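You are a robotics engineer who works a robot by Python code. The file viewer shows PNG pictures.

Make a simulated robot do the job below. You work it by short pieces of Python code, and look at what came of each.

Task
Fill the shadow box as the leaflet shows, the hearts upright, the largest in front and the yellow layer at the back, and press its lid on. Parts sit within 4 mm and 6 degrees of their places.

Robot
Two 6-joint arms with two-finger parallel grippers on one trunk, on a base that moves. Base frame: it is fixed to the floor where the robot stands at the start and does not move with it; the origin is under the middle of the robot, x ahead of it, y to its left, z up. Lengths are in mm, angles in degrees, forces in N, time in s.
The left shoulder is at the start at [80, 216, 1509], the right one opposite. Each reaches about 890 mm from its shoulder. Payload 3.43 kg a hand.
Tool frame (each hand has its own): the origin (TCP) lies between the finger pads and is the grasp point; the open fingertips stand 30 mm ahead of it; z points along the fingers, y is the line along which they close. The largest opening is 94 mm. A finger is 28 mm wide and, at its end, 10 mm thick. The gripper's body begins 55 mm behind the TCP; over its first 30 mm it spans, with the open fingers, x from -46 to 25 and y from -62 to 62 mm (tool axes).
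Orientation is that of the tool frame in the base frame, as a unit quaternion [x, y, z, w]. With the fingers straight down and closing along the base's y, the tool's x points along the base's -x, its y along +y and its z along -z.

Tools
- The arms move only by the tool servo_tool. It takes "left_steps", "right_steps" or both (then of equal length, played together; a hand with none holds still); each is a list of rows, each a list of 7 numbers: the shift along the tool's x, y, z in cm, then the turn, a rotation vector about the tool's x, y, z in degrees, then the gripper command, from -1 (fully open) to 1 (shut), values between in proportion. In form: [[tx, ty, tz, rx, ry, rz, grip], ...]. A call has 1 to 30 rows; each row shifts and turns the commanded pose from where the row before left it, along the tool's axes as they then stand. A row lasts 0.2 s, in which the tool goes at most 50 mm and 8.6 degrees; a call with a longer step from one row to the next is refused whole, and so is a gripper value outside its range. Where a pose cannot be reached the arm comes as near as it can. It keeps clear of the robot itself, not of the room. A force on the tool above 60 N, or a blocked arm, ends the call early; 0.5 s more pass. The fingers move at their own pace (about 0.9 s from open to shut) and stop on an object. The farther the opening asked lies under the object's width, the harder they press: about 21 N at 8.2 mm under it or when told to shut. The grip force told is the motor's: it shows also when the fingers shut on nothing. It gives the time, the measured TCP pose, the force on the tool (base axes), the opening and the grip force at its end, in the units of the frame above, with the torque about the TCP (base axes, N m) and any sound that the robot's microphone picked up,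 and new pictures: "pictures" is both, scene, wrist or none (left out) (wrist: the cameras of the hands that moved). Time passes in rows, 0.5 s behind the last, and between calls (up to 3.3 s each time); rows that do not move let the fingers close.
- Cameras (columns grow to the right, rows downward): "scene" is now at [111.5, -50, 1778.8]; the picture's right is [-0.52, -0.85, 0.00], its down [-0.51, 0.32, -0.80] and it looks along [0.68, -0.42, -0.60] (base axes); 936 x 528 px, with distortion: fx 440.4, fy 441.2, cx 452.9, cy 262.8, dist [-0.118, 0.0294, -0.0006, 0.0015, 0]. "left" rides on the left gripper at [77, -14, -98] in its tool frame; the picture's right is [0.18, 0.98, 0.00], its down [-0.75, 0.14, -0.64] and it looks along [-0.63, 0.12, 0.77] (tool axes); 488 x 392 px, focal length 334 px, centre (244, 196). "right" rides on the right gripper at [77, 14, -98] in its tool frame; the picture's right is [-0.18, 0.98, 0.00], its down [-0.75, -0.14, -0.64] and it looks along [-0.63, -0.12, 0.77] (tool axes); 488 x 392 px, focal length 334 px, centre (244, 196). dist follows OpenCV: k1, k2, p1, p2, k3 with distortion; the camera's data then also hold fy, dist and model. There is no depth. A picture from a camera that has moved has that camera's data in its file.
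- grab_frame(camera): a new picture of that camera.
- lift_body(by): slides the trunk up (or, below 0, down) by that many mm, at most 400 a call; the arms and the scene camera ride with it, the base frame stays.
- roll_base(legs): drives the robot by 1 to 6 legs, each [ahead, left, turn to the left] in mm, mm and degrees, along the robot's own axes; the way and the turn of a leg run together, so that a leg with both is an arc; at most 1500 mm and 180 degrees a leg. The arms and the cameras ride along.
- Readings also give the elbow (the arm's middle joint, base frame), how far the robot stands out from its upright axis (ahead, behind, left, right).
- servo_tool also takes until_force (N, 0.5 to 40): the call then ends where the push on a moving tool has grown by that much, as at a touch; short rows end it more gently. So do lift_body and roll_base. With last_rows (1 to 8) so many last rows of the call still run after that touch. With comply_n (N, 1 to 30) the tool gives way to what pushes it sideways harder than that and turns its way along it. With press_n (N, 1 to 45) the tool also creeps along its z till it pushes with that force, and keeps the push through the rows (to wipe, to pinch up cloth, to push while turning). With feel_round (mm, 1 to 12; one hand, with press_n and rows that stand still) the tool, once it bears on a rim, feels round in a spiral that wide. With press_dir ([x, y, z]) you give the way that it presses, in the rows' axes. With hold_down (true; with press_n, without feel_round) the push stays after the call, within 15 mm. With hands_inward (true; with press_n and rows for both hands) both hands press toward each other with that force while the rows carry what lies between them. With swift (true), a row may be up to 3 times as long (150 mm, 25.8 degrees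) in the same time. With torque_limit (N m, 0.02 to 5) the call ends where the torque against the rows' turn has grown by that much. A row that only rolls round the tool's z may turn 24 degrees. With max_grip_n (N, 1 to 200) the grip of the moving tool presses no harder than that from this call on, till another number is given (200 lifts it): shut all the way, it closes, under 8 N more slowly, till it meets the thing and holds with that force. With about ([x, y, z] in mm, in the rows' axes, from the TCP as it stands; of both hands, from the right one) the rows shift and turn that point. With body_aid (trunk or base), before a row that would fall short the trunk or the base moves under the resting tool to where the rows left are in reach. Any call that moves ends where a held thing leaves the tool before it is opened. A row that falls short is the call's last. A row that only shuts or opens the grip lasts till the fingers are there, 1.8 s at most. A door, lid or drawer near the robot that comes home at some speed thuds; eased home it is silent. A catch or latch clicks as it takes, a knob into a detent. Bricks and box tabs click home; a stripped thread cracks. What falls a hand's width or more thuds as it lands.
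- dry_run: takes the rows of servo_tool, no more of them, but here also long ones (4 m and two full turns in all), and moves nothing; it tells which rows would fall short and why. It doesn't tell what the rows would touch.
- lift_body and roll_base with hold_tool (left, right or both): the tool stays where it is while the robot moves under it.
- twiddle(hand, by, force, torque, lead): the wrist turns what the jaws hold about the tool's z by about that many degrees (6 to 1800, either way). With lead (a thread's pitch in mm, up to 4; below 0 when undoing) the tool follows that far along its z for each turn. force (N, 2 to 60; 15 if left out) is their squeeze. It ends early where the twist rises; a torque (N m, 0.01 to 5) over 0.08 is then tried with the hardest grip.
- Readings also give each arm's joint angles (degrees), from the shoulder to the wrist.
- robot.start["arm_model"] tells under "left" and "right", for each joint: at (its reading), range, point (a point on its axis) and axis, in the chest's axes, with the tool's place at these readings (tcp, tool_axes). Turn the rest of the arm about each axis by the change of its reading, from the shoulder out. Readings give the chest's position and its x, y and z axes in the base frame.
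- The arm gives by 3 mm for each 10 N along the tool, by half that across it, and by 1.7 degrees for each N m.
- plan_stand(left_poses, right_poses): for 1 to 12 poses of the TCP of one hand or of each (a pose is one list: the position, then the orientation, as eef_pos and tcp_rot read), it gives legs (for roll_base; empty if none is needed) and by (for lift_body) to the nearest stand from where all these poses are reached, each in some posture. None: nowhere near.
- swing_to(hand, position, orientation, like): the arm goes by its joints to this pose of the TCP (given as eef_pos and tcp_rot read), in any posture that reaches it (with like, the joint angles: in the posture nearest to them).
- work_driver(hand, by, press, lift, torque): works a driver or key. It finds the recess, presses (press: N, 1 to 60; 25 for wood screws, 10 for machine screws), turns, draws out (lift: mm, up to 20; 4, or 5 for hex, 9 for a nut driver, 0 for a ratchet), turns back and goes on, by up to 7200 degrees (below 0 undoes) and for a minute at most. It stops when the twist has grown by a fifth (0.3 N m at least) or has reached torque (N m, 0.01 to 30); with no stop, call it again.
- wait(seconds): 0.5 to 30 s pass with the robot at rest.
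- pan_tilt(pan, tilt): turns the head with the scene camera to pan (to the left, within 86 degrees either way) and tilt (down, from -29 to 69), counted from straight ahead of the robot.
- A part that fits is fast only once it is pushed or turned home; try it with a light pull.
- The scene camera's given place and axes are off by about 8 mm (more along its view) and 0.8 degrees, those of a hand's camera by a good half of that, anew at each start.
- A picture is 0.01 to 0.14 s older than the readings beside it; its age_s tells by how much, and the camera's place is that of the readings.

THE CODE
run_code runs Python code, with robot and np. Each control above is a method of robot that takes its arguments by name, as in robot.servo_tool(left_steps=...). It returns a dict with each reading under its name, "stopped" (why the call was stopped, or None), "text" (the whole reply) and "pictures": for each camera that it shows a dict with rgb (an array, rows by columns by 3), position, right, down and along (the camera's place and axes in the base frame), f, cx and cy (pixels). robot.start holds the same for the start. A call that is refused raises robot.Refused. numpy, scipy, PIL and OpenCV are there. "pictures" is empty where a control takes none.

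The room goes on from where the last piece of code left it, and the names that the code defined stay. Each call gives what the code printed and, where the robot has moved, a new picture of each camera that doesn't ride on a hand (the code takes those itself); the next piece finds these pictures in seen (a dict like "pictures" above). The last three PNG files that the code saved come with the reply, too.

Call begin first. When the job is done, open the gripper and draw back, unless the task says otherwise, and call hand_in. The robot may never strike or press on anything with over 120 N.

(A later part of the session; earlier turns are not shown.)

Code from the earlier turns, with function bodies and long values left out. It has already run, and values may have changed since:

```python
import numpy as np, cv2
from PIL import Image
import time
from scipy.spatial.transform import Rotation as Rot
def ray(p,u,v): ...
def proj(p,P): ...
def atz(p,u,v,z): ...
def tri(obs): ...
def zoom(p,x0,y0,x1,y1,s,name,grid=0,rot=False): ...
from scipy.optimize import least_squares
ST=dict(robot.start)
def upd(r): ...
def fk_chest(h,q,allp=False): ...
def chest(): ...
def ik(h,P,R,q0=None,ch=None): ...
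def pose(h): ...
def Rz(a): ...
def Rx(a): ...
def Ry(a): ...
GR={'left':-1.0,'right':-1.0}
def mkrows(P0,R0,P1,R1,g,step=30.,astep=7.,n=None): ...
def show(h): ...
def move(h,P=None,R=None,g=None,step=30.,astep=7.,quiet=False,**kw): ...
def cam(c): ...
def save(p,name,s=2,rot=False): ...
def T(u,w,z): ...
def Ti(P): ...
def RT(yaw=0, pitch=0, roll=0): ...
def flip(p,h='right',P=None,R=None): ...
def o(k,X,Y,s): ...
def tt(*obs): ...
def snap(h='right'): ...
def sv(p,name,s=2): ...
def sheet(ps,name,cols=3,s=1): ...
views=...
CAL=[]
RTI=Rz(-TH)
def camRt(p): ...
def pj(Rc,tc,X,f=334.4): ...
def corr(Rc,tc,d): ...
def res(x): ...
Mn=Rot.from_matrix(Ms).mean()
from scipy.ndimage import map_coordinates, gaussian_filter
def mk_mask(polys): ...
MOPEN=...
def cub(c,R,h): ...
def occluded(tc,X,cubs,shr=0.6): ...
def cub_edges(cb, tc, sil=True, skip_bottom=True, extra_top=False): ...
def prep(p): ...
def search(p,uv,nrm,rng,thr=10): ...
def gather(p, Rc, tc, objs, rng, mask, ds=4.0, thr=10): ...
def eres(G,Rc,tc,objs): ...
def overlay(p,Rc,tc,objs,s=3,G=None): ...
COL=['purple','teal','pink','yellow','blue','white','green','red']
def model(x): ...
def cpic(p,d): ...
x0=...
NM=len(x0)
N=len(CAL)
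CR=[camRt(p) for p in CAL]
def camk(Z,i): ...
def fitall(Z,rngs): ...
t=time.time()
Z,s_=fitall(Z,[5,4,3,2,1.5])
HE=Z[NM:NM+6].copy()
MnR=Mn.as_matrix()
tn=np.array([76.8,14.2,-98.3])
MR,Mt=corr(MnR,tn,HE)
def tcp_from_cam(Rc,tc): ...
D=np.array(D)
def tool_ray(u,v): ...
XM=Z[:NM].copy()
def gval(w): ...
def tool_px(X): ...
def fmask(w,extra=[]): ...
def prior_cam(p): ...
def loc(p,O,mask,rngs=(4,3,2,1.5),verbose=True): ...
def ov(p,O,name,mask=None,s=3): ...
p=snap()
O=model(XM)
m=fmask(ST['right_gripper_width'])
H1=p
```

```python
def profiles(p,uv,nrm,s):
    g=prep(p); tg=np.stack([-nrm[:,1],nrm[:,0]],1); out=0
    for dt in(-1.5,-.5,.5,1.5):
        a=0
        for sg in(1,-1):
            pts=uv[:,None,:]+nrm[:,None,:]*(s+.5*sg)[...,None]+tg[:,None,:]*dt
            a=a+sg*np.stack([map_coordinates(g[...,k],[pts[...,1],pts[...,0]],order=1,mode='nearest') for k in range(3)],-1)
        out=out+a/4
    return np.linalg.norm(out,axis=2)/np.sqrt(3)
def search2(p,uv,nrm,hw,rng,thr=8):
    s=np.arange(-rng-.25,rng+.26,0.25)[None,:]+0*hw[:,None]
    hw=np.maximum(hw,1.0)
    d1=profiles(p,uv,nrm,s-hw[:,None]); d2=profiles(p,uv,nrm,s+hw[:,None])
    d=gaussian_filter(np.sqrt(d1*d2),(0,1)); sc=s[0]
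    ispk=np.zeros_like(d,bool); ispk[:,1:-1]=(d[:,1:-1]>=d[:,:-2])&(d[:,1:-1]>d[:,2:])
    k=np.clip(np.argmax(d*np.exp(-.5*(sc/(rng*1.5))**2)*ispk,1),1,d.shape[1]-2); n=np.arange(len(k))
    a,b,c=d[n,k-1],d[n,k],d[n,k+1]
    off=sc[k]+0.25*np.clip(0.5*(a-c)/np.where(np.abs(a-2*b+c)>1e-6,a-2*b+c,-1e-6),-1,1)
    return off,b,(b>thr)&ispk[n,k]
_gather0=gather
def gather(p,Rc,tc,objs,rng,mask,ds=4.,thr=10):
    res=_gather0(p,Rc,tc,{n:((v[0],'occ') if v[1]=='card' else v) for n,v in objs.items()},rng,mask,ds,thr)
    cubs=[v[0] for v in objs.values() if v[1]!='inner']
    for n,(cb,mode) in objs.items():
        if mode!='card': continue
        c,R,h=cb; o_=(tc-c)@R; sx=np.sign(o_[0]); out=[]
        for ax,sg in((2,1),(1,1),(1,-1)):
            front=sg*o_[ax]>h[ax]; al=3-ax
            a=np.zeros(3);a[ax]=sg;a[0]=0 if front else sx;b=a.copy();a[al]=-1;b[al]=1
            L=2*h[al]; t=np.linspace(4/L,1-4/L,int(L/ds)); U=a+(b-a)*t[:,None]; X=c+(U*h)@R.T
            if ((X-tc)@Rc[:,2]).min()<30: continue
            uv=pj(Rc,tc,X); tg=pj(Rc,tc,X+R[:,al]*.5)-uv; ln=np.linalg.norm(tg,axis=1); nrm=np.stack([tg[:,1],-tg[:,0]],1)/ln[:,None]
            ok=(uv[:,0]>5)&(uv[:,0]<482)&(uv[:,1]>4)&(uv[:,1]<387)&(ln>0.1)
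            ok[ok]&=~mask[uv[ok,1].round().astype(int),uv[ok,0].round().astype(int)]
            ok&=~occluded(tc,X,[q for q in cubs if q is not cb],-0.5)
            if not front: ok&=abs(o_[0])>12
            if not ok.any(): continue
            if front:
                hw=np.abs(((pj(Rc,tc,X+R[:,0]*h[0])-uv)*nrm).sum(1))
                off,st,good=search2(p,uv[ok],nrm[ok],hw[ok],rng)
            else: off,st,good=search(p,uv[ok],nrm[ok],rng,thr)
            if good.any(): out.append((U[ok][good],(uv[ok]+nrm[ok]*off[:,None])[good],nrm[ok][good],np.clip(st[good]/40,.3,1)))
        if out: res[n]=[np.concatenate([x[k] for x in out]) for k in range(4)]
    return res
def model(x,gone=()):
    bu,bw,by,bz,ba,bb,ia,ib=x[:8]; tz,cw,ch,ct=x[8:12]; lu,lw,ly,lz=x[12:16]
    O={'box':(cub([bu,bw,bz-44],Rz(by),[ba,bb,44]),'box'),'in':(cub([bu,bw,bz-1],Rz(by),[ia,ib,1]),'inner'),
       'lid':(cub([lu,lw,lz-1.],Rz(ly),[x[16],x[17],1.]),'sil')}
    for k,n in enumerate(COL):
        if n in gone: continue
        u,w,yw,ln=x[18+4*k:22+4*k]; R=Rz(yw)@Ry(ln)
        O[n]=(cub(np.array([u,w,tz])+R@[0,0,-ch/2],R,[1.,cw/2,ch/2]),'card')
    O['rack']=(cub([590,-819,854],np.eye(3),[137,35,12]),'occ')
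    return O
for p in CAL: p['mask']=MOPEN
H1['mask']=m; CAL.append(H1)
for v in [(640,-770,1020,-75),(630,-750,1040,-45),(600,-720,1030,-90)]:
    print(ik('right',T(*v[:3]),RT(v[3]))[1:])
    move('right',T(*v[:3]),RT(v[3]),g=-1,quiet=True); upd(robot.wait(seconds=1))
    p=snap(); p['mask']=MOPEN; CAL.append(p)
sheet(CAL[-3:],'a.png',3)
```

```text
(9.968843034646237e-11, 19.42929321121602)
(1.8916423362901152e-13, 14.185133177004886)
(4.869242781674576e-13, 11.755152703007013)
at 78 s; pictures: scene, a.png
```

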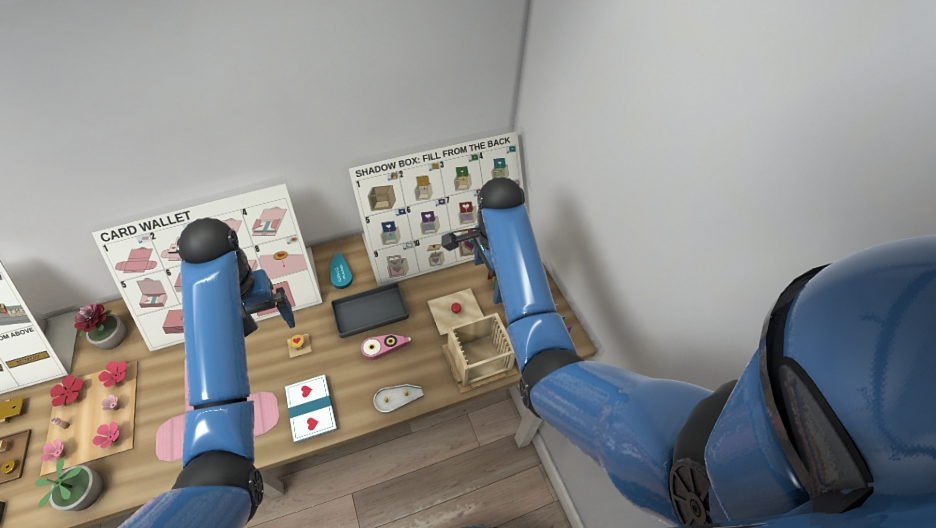

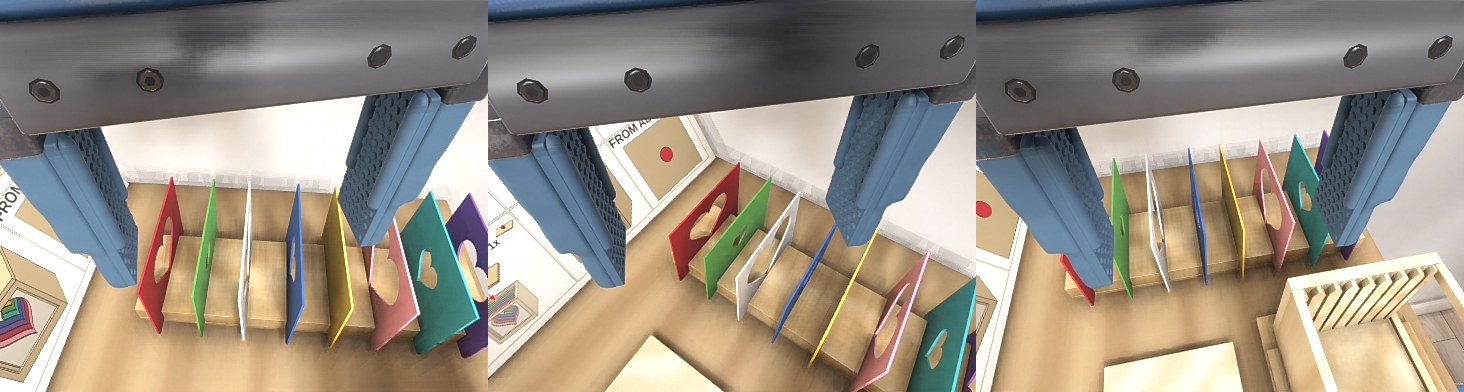

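```python
N=len(CAL)
def base_cam(p):
    Rc,tc=camRt(p); return Rc,(tc+RTI@(p['P']+p['R']@tn))/2
CR=[base_cam(p) for p in CAL]
Z=np.r_[Z[:NM+6],Z[NM+6:NM+6+72]*0.5,np.zeros(6*(N-12))]
Z[18+4*5:18+4*6]=[641,-819,0.3,1.5]; Z[11]=2
x0=Z[:NM].copy()
def fitall(Z,rngs):
    for rng in rngs:
        O=model(Z[:NM])
        Gs=[gather(CAL[i],*camk(Z,i),O,rng,CAL[i]['mask']) for i in range(N)]
        def f(Z):
            O=model(Z[:NM]); out=[eres(Gs[i],*camk(Z,i),O)/0.8 for i in range(N)]
            d=Z[NM+6:].reshape(-1,6)
            return np.concatenate(out+[(d/np.array([.5,.5,.5,.13,.13,.13])).ravel(),Z[NM:NM+6]/np.array([3,3,3,.5,.5,.5]),(Z[:NM]-x0)/5,[(Z[10]-78)/.5]])
        s_=least_squares(f,Z,method='trf',max_nfev=10); Z=s_.x
        print(rng,sum(len(g[0]) for G in Gs for g in G.values()),np.sqrt(np.mean(s_.fun**2)))
    return Z,s_
Z,s_=fitall(Z,[5,4,3,2,1.5])
print(Z[:18]);print(Z[18:NM].reshape(-1,4));print('HE',Z[NM:NM+6]);print(Z[NM+6:].reshape(-1,6))
O=model(Z[:NM])
for nm,i in zip('ab',(12,13)): Image.fromarray(overlay(CAL[i],*camk(Z,i),O)).save(nm+'.png')
```

```text
5 6080 0.311606864901549
4 5965 0.28003893453961
3 5952 0.24488360247091812
2 5943 0.2098769970270811
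1.5 5940 0.1960385754311244
[ 509.42 -668.41    0.19  936.01   50.03   56.61   43.97   48.62  926.15
   95.59   78.      2.    643.55 -662.6     0.16  849.8    49.94   56.59]
[[ 477.14 -818.45    0.15    1.77]
 [ 505.39 -818.4     0.17   -1.73]
 [ 538.59 -818.34    0.12   -1.68]
 [ 576.17 -818.3     0.1     1.66]
 [ 604.66 -818.19    0.16   -1.65]
 [ 642.39 -818.06    0.28    1.63]
 [ 670.66 -818.01    0.17   -1.82]
 [ 703.84 -818.04    0.19   -1.76]]
HE [ 0.3   2.84 -1.56  0.07 -0.51  0.11]
[[-0.48 -0.07  0.38 -0.   -0.04 -0.01]
 [ 0.11 -0.51 -0.22  0.01  0.01 -0.05]
 [-0.89 -0.09  0.21 -0.07 -0.1   0.03]
 [ 0.19 -0.45  0.08  0.05  0.05  0.03]
 [ 0.21 -0.34 -0.19  0.04  0.04 -0.07]
 [ 0.41  0.39 -0.07 -0.04  0.06 -0.04]
 [ 0.03  0.15 -0.08 -0.06  0.01  0.  ]
 [ 0.83 -0.02 -0.03  0.04  0.03 -0.04]
 [-0.09  0.12  0.2  -0.   -0.03 -0.02]
 [ 0.28  0.2   0.49 -0.01  0.06  0.02]
 [ 0.26  0.67 -0.57 -0.02  0.06 -0.03]
 [-0.35  0.04  0.08  0.08 -0.03  0.04]
 [-0.18 -0.2  -0.09  0.03 -0.03  0.02]
 [-0.39 -0.28  0.4   0.08 -0.01  0.04]
 [-0.16  0.19 -0.69 -0.07 -0.09  0.04]
 [ 0.24  0.28  0.06 -0.04 -0.04  0.03]]
at 78 s; pictures: a.png, b.png
```

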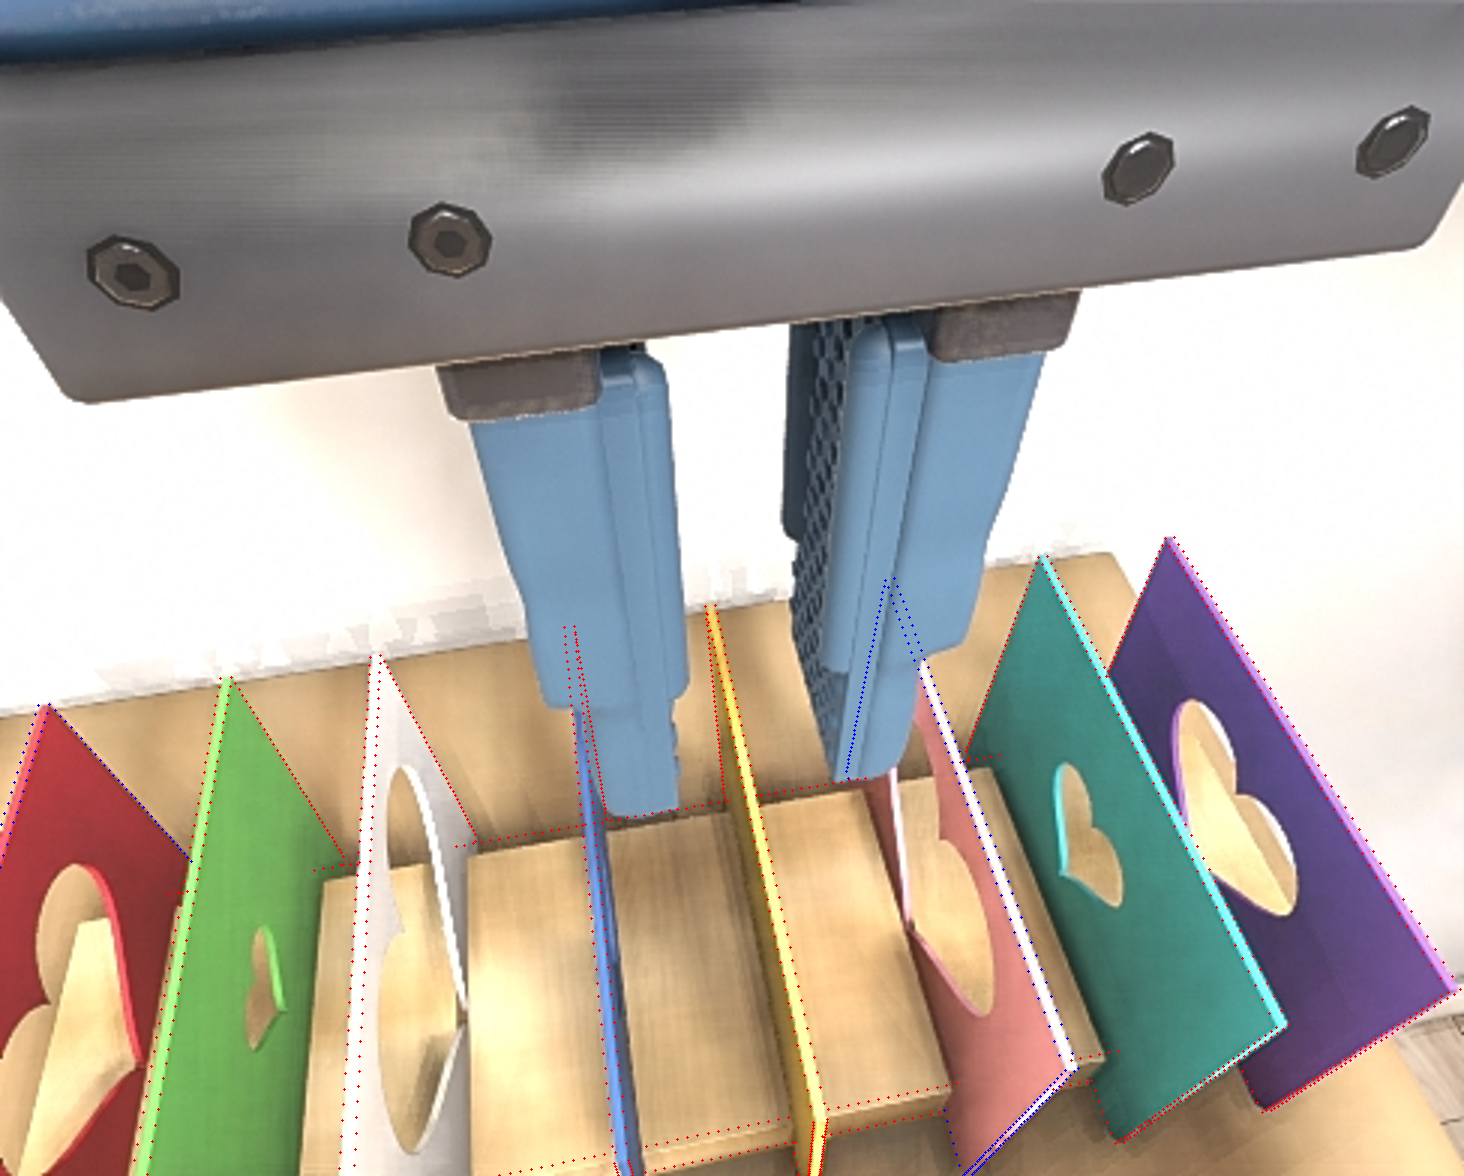

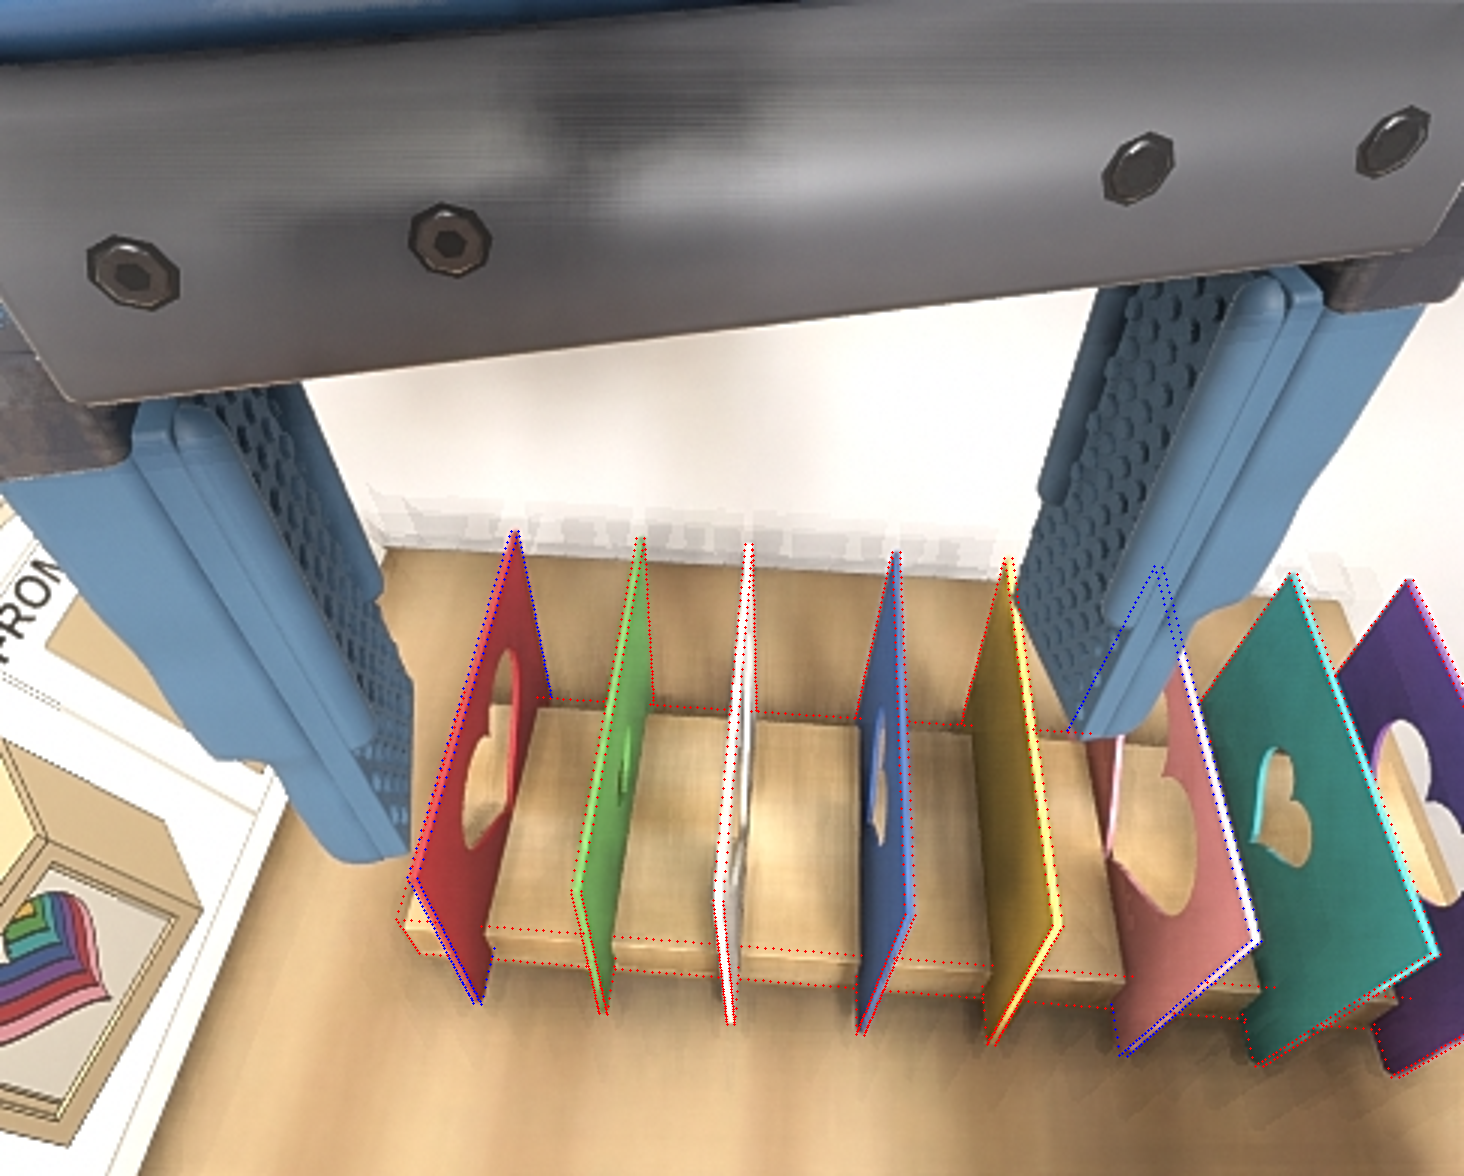

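```python
XM=Z[:NM].copy(); HE=Z[NM:NM+6].copy(); MR,Mt=corr(MnR,tn,HE); print(Mt)
YAW=0.17
RG=RTI@RT(-90+YAW)   # grip orientation in the table frame
GONE=[]
SLOTU={n:474.75+33.05*k for k,n in enumerate(COL)}
CARDW={n:-818.45+0.062*k for k,n in enumerate(COL)}
EST={}
def tmove(P,R=None,g=None,step=30.,astep=7.,frm=None,**kw):
    # move in the table frame, from the best estimate of the pose
    h='right'
    P0,R0=frm if frm is not None else EST['p']
    if R is None:R=RG
    if g is not None: GR[h]=g
    rows=mkrows(P0,R0,np.array(P,float),R,GR[h],step,astep)
    for i in range(0,len(rows),30):
        r=upd(robot.servo_tool(right_steps=rows[i:i+30],**kw))
        if r['stopped']: print('STOPPED',r['stopped']); break
    EST['p']=(np.array(P,float),R) if not r['stopped'] else rd()
    return r
def rd():
    P,R=pose('right'); return RTI@P,RTI@R
def look(extra=None,O=None,t=0.5,rngs=(4,3,2,1.5),verbose=True):
    r=upd(robot.wait(seconds=t)); p=snap()
    O=O or model(XM,GONE)
    p['mask']=fmask(max(ST['right_gripper_width'],1),extra or []); p['O']=O
    P,R=loc(p,O,p['mask'],rngs,False); EST['p']=(P,R)
    if verbose: print('vis',P,Rot.from_matrix(R@RG.T).as_rotvec(degrees=True),'| read',rd()[0],'F',RTI@ST['right_force'],'w',ST['right_gripper_width'])
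    return p
EST['p']=rd()
tgt=np.array([SLOTU['yellow'],CARDW['yellow']+8,975])
tmove([574,-790,1010],g=gval(18)); tmove(tgt); print('target',tgt)
for i in range(3):
    p=look(); tmove(tgt)
p=look(); ov(p,p['O'],'a.png')
```

```text
[ 79.98  14.49 -97.67]
target [ 573.9  -810.26  975.  ]
vis [ 573.6  -810.14  975.66] [-0.28  0.34 -0.11] | read [ 574.02 -809.87  975.1 ] F [-0.16 -0.59 -0.3 ] w 18.3
vis [ 574.25 -810.37  975.1 ] [ 0.07 -0.33  0.4 ] | read [ 574.2  -810.18  975.7 ] F [0.34 0.5  0.2 ] w 18.3
vis [ 573.88 -810.24  975.77] [ 0.25  0.18 -0.11] | read [ 573.35 -811.77  974.6 ] F [0.76 0.2  0.2 ] w 18.3
vis [ 574.2  -810.24  975.17] [-0.24  0.   -0.12] | read [ 574.48 -810.53  975.  ] F [ 0.01 -0.45  0.  ] w 18.3
at 84 s; pictures: scene, a.png
```

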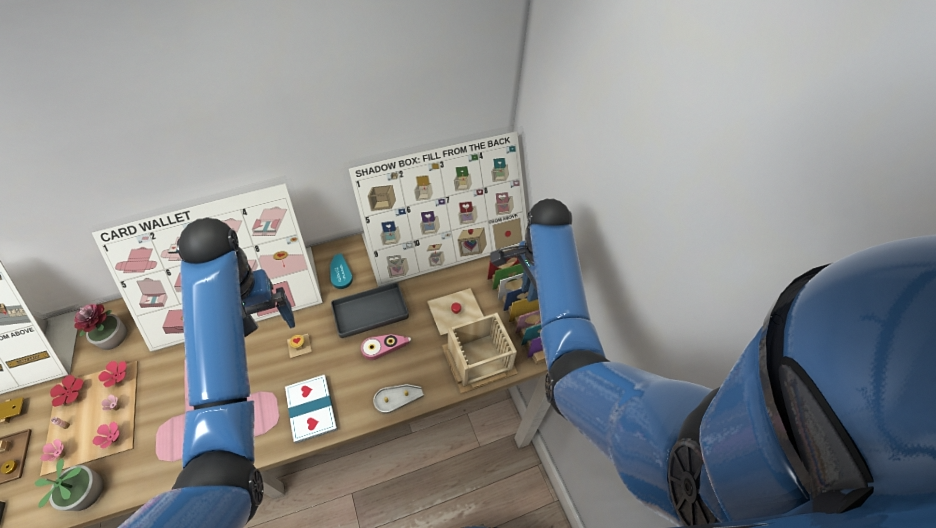

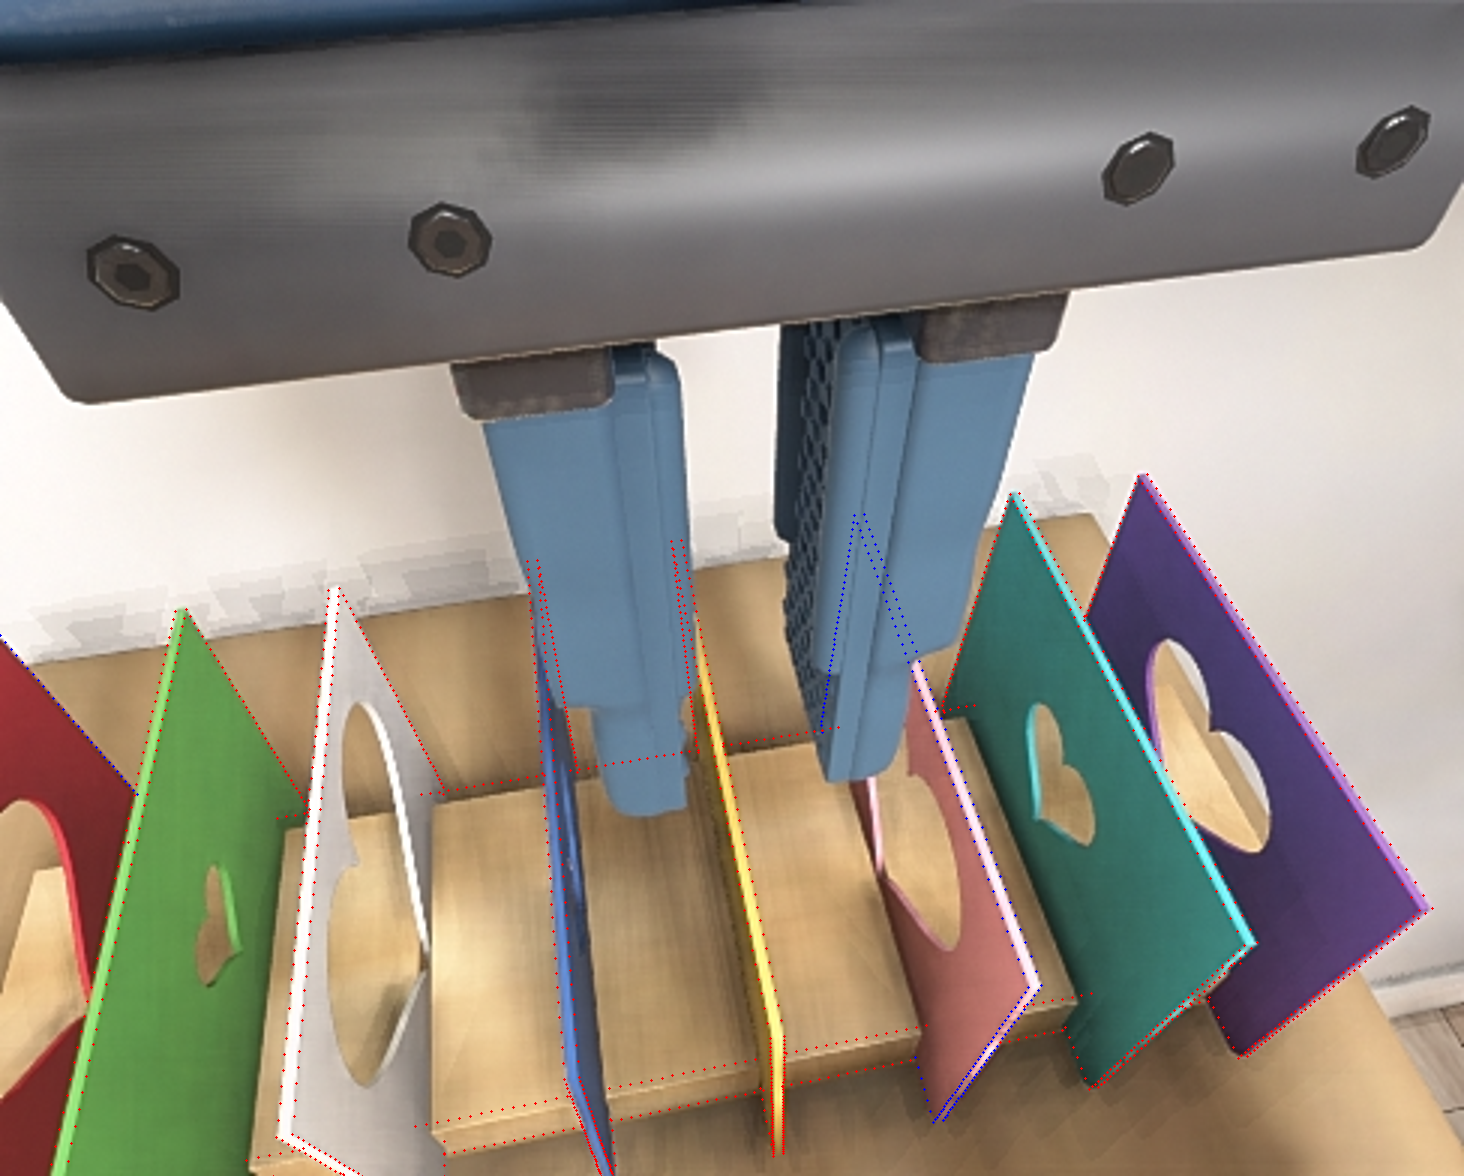

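```python
ZG=943.
tgt[2]=ZG
tmove(tgt,step=8,until_force=4)
p=look(); PRE=p; ov(p,p['O'],'a.png')
print(EST['p'][0]-tgt)
```

```text
vis [ 574.03 -810.96  942.28] [-0.24  0.02 -0.12] | read [ 573.38 -811.23  941.4 ] F [0.22 0.23 1.  ] w 18.3
[ 0.13 -0.7  -0.72]
at 86 s; pictures: scene, a.png
```

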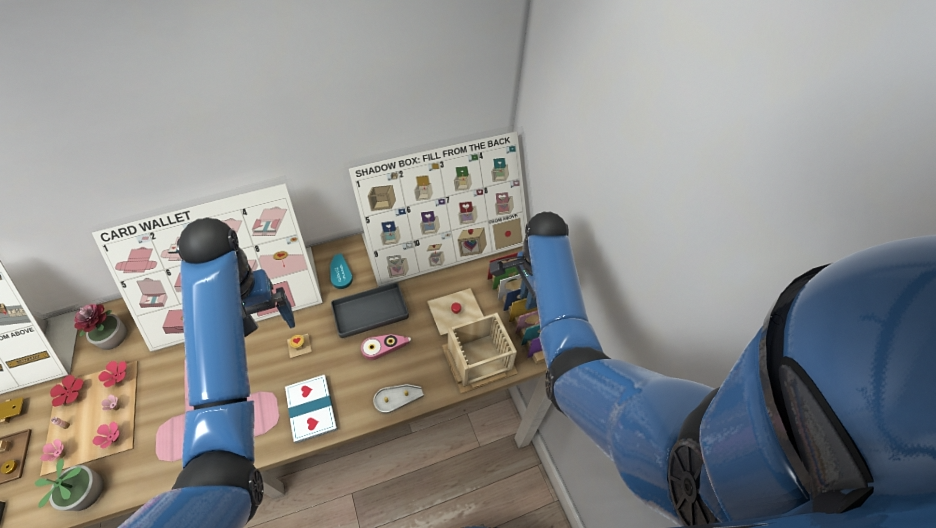

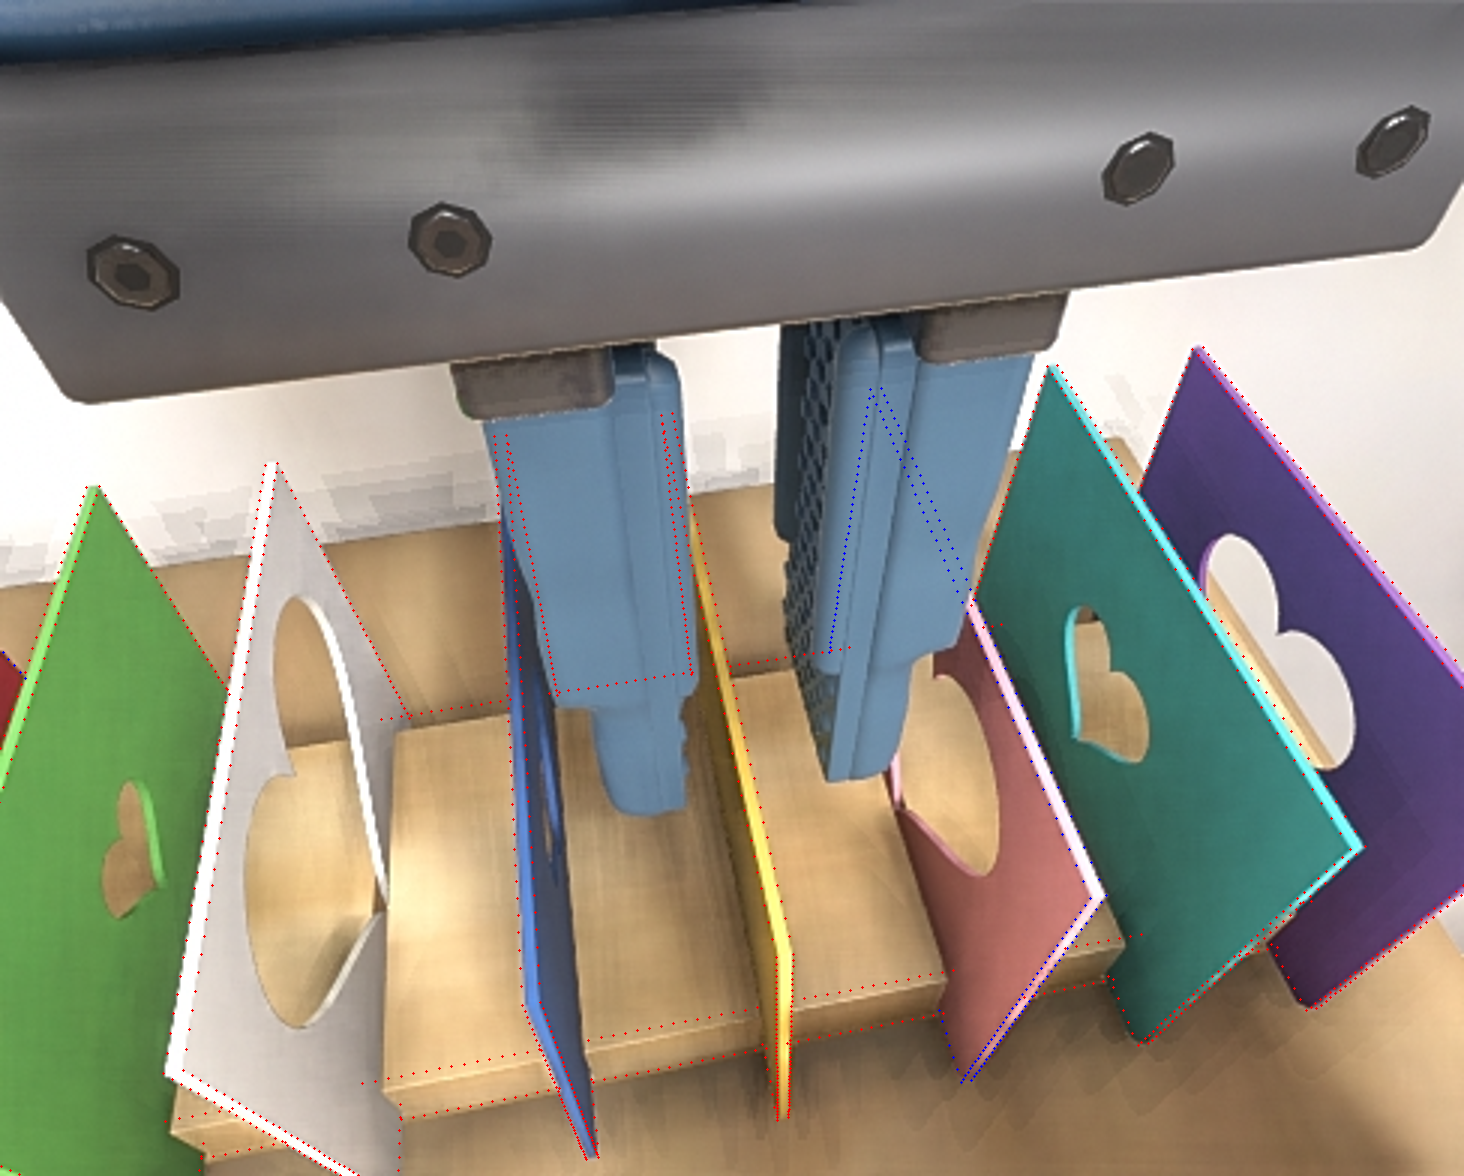

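```python
def grip(seq):
    GR['right']=seq[-1]
    r=upd(robot.servo_tool(right_steps=[[0,0,0,0,0,0,float(g)] for g in seq]))
    if r['stopped']: print('STOPPED',r['stopped'])
    print('grip w',ST['right_gripper_width'],'gf',ST['right_gripper_force'],'F',RTI@ST['right_force'],[l for l in r['text'].split('\n') if 'sound' in l.lower() or 'heard' in l.lower()])
    return r
grip([gval(12),gval(8),gval(4),1,1,1])
GONE.append('yellow')
CARDPOLY=[[(228,215),(262,215),(282,320),(278,391),(245,391),(235,280)]]
p=look(CARDPOLY); G0=p; sv(p,'a.png',3)
P,R=EST['p']; PG=(P.copy(),R.copy())
tmove(P+[0,0,30],R,step=5,until_force=5)
p=look(CARDPOLY); sv(p,'b.png',3)
```

```text
grip w 0.7 gf 20.6 F [-0.03 -0.54  2.1 ] []
vis [ 573.39 -811.54  942.48] [ 0.23 -0.13 -0.09] | read [ 572.4  -811.21  941.8 ] F [-0.23  0.22  1.  ] w 0.7
vis [ 573.1  -810.29  972.46] [ 0.24 -0.12 -0.09] | read [ 572.72 -809.81  973.4 ] F [-0.63  0.3   0.6 ] w 0.7
at 92 s; pictures: scene, a.png, b.png
```

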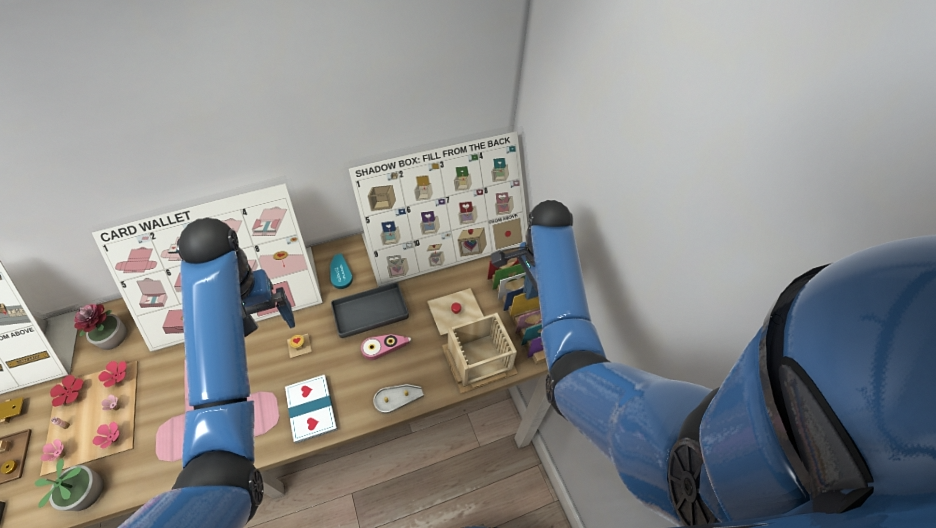

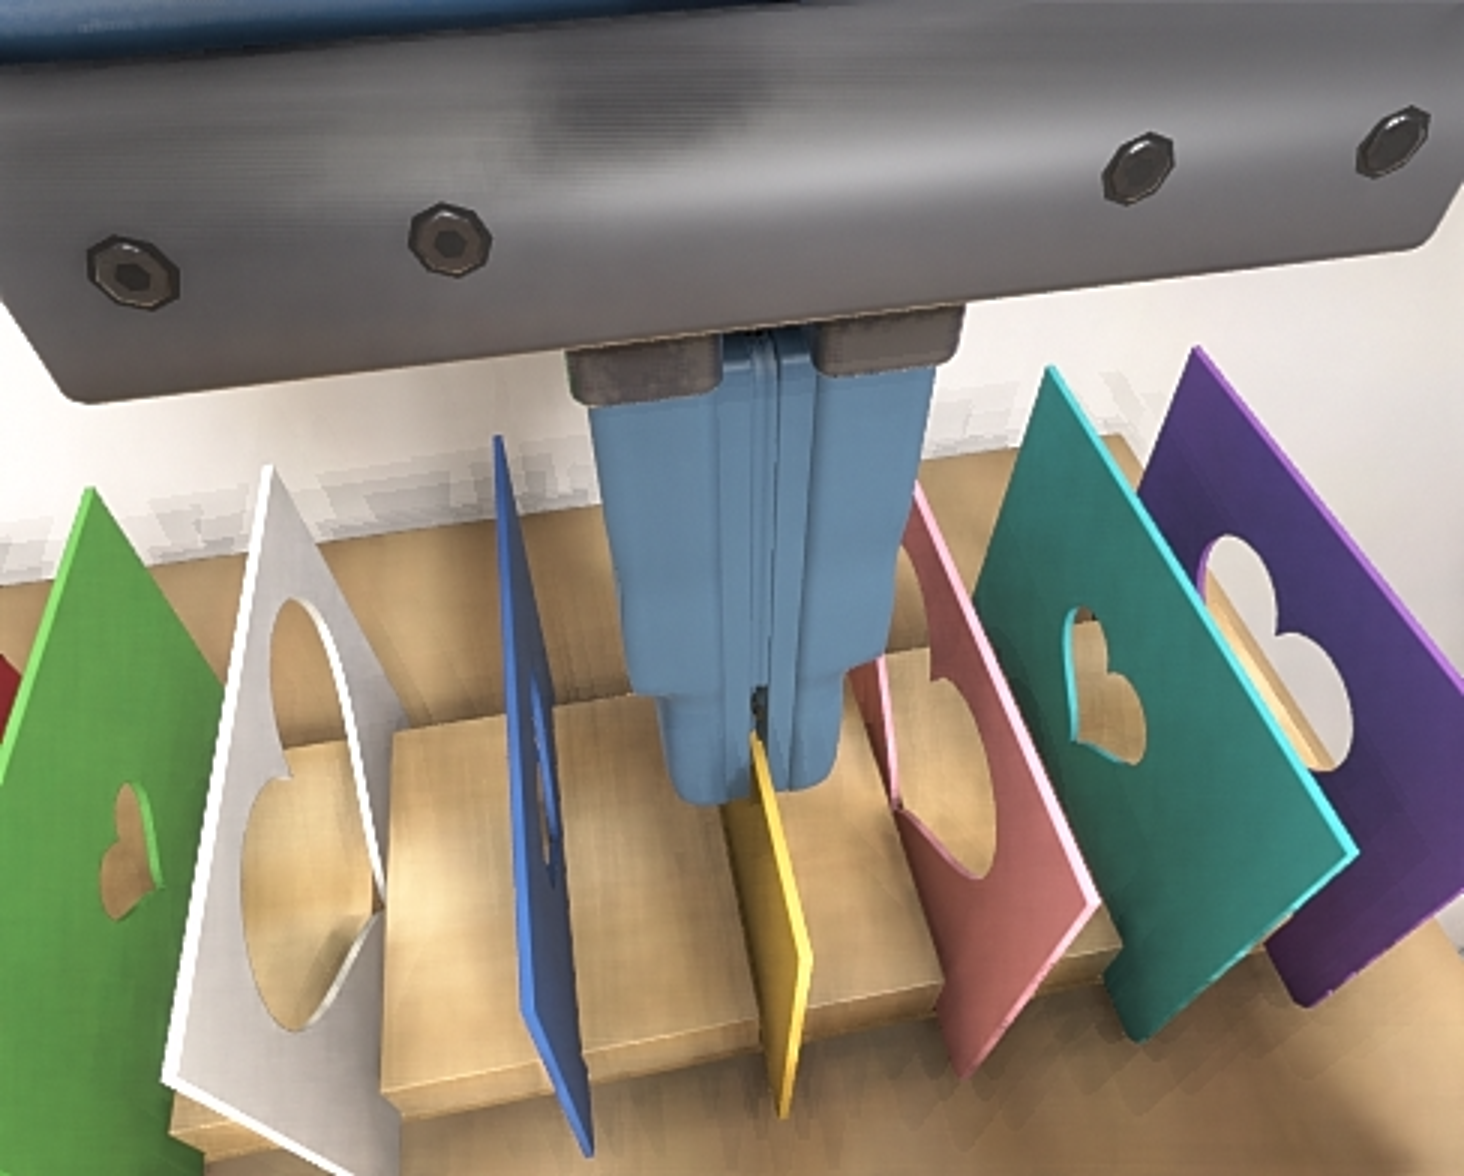

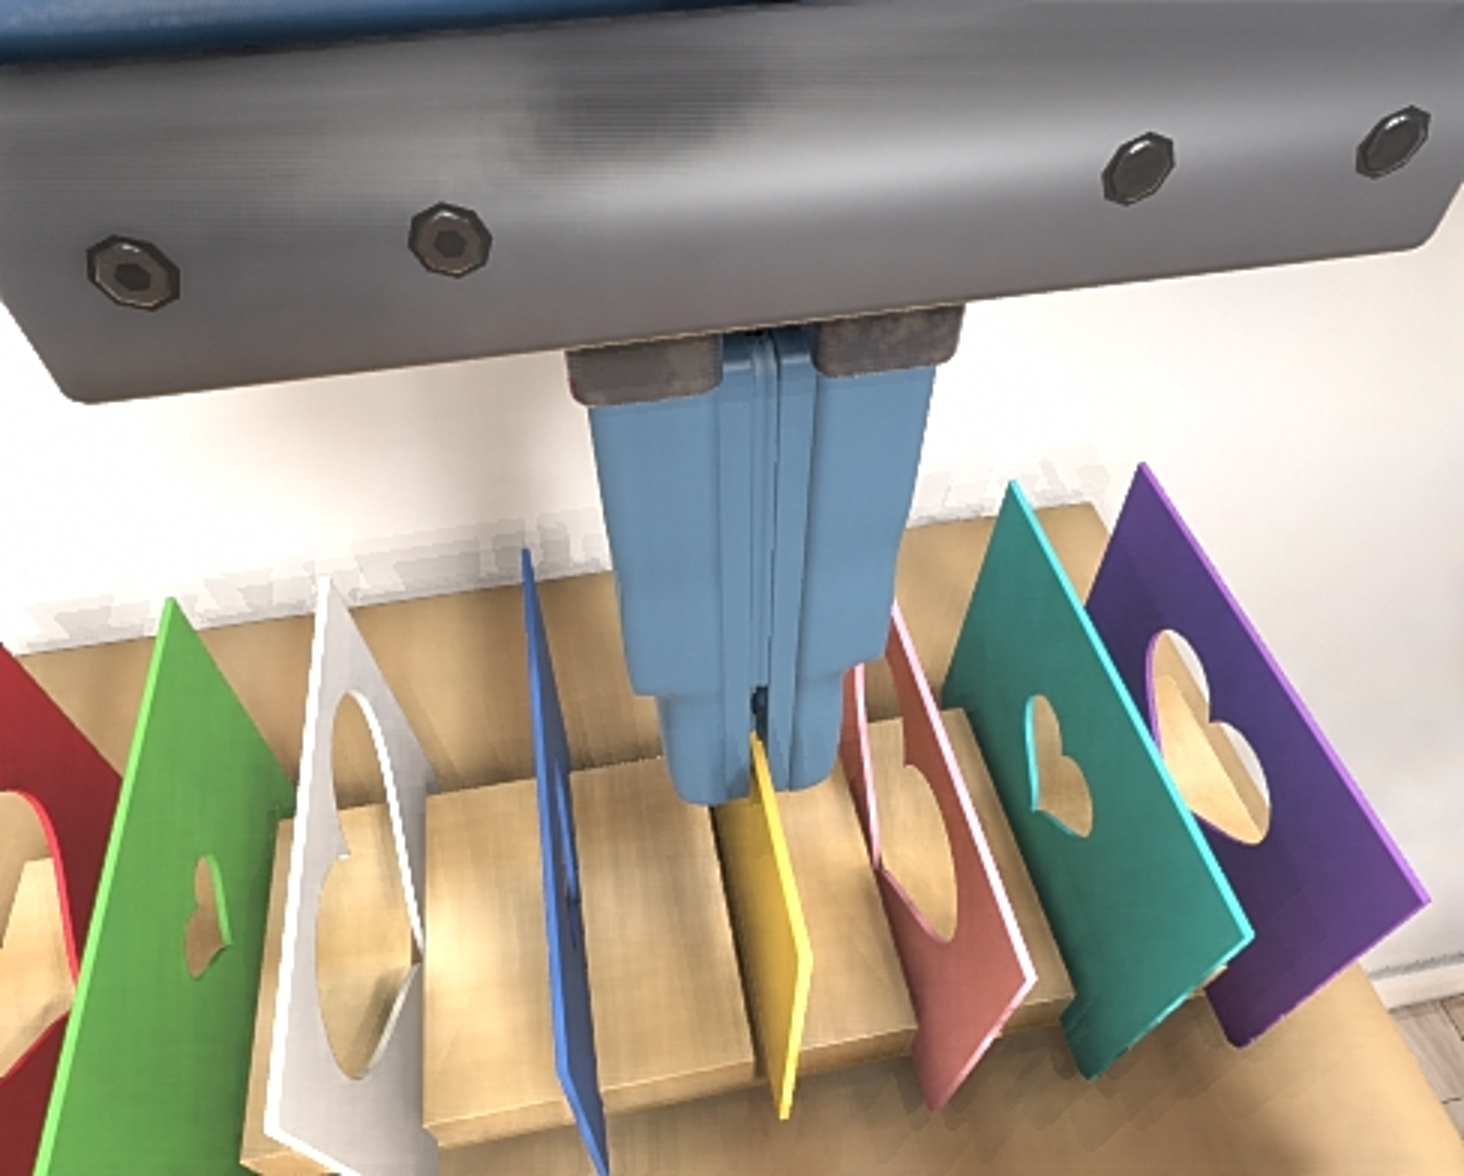

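```python
CW,CH,CTOP=XM[9],78.,XM[8]
def inhand(n,PG):
    P,R=PG; c=np.array([SLOTU[n],CARDW[n],CTOP-CH/2]); Rc=Rz(YAW)
    ct=R.T@(c-P); Rt=R.T@Rc
    # the pads set the plane: keep only the in-plane part
    a=np.degrees(np.arctan2(Rt[2,1],Rt[0,1]))
    return np.array([ct[0],0,ct[2],0,-a,0.])
R0C=RG.T@Rz(YAW)
def card_tool(ih): return ih[:3],Rot.from_rotvec(np.radians(ih[3:])).as_matrix()@R0C
def card_world(ih,P,R):
    c,Rc=card_tool(ih); return cub(P+R@c,R@Rc,[1,CW/2,CH/2])
IH=inhand('yellow',PG); print(IH,R0C.round(2))
BU,BW,BZ=XM[0],XM[1],XM[3]
def slot(k): # k=0 is the rear groove
    return np.array([BU,BW,0])+Rz(YAW)@[11*(3.5-k),0,0]
def tool_for(ih,cpos,Rcard=None):
    c,Rc=card_tool(ih); R=(Rz(YAW) if Rcard is None else Rcard)@Rc.T
    return np.array(cpos)-R@c,R
P,R=EST['p']
tmove([P[0],P[1],1047],R,step=20)
Pt,Rt=tool_for(IH,slot(0)+[0,0,BZ+CH/2+14]); print(Pt)
tmove(Pt,Rt,step=20)
p=look(CARDPOLY)
O=dict(p['O']); O['held']=(card_world(IH,*p['tcp']),'card'); ov(p,O,'a.png'); zoom(p,200,230,330,392,8,'b.png',10)
```

```text
[-6.94  0.   55.31  0.   -0.23  0.  ] [[ 0.  1.  0.]
 [ 1. -0.  0.]
 [ 0.  0. -1.]]
[ 547.9  -661.57 1044.34]
vis [ 548.04 -662.24 1044.78] [ 0.28 -0.19 -0.1 ] | read [ 547.66 -662.19 1044.6 ] F [-0.47  0.66  0.5 ] w 0.7
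at 96 s; pictures: scene, a.png, b.png
```

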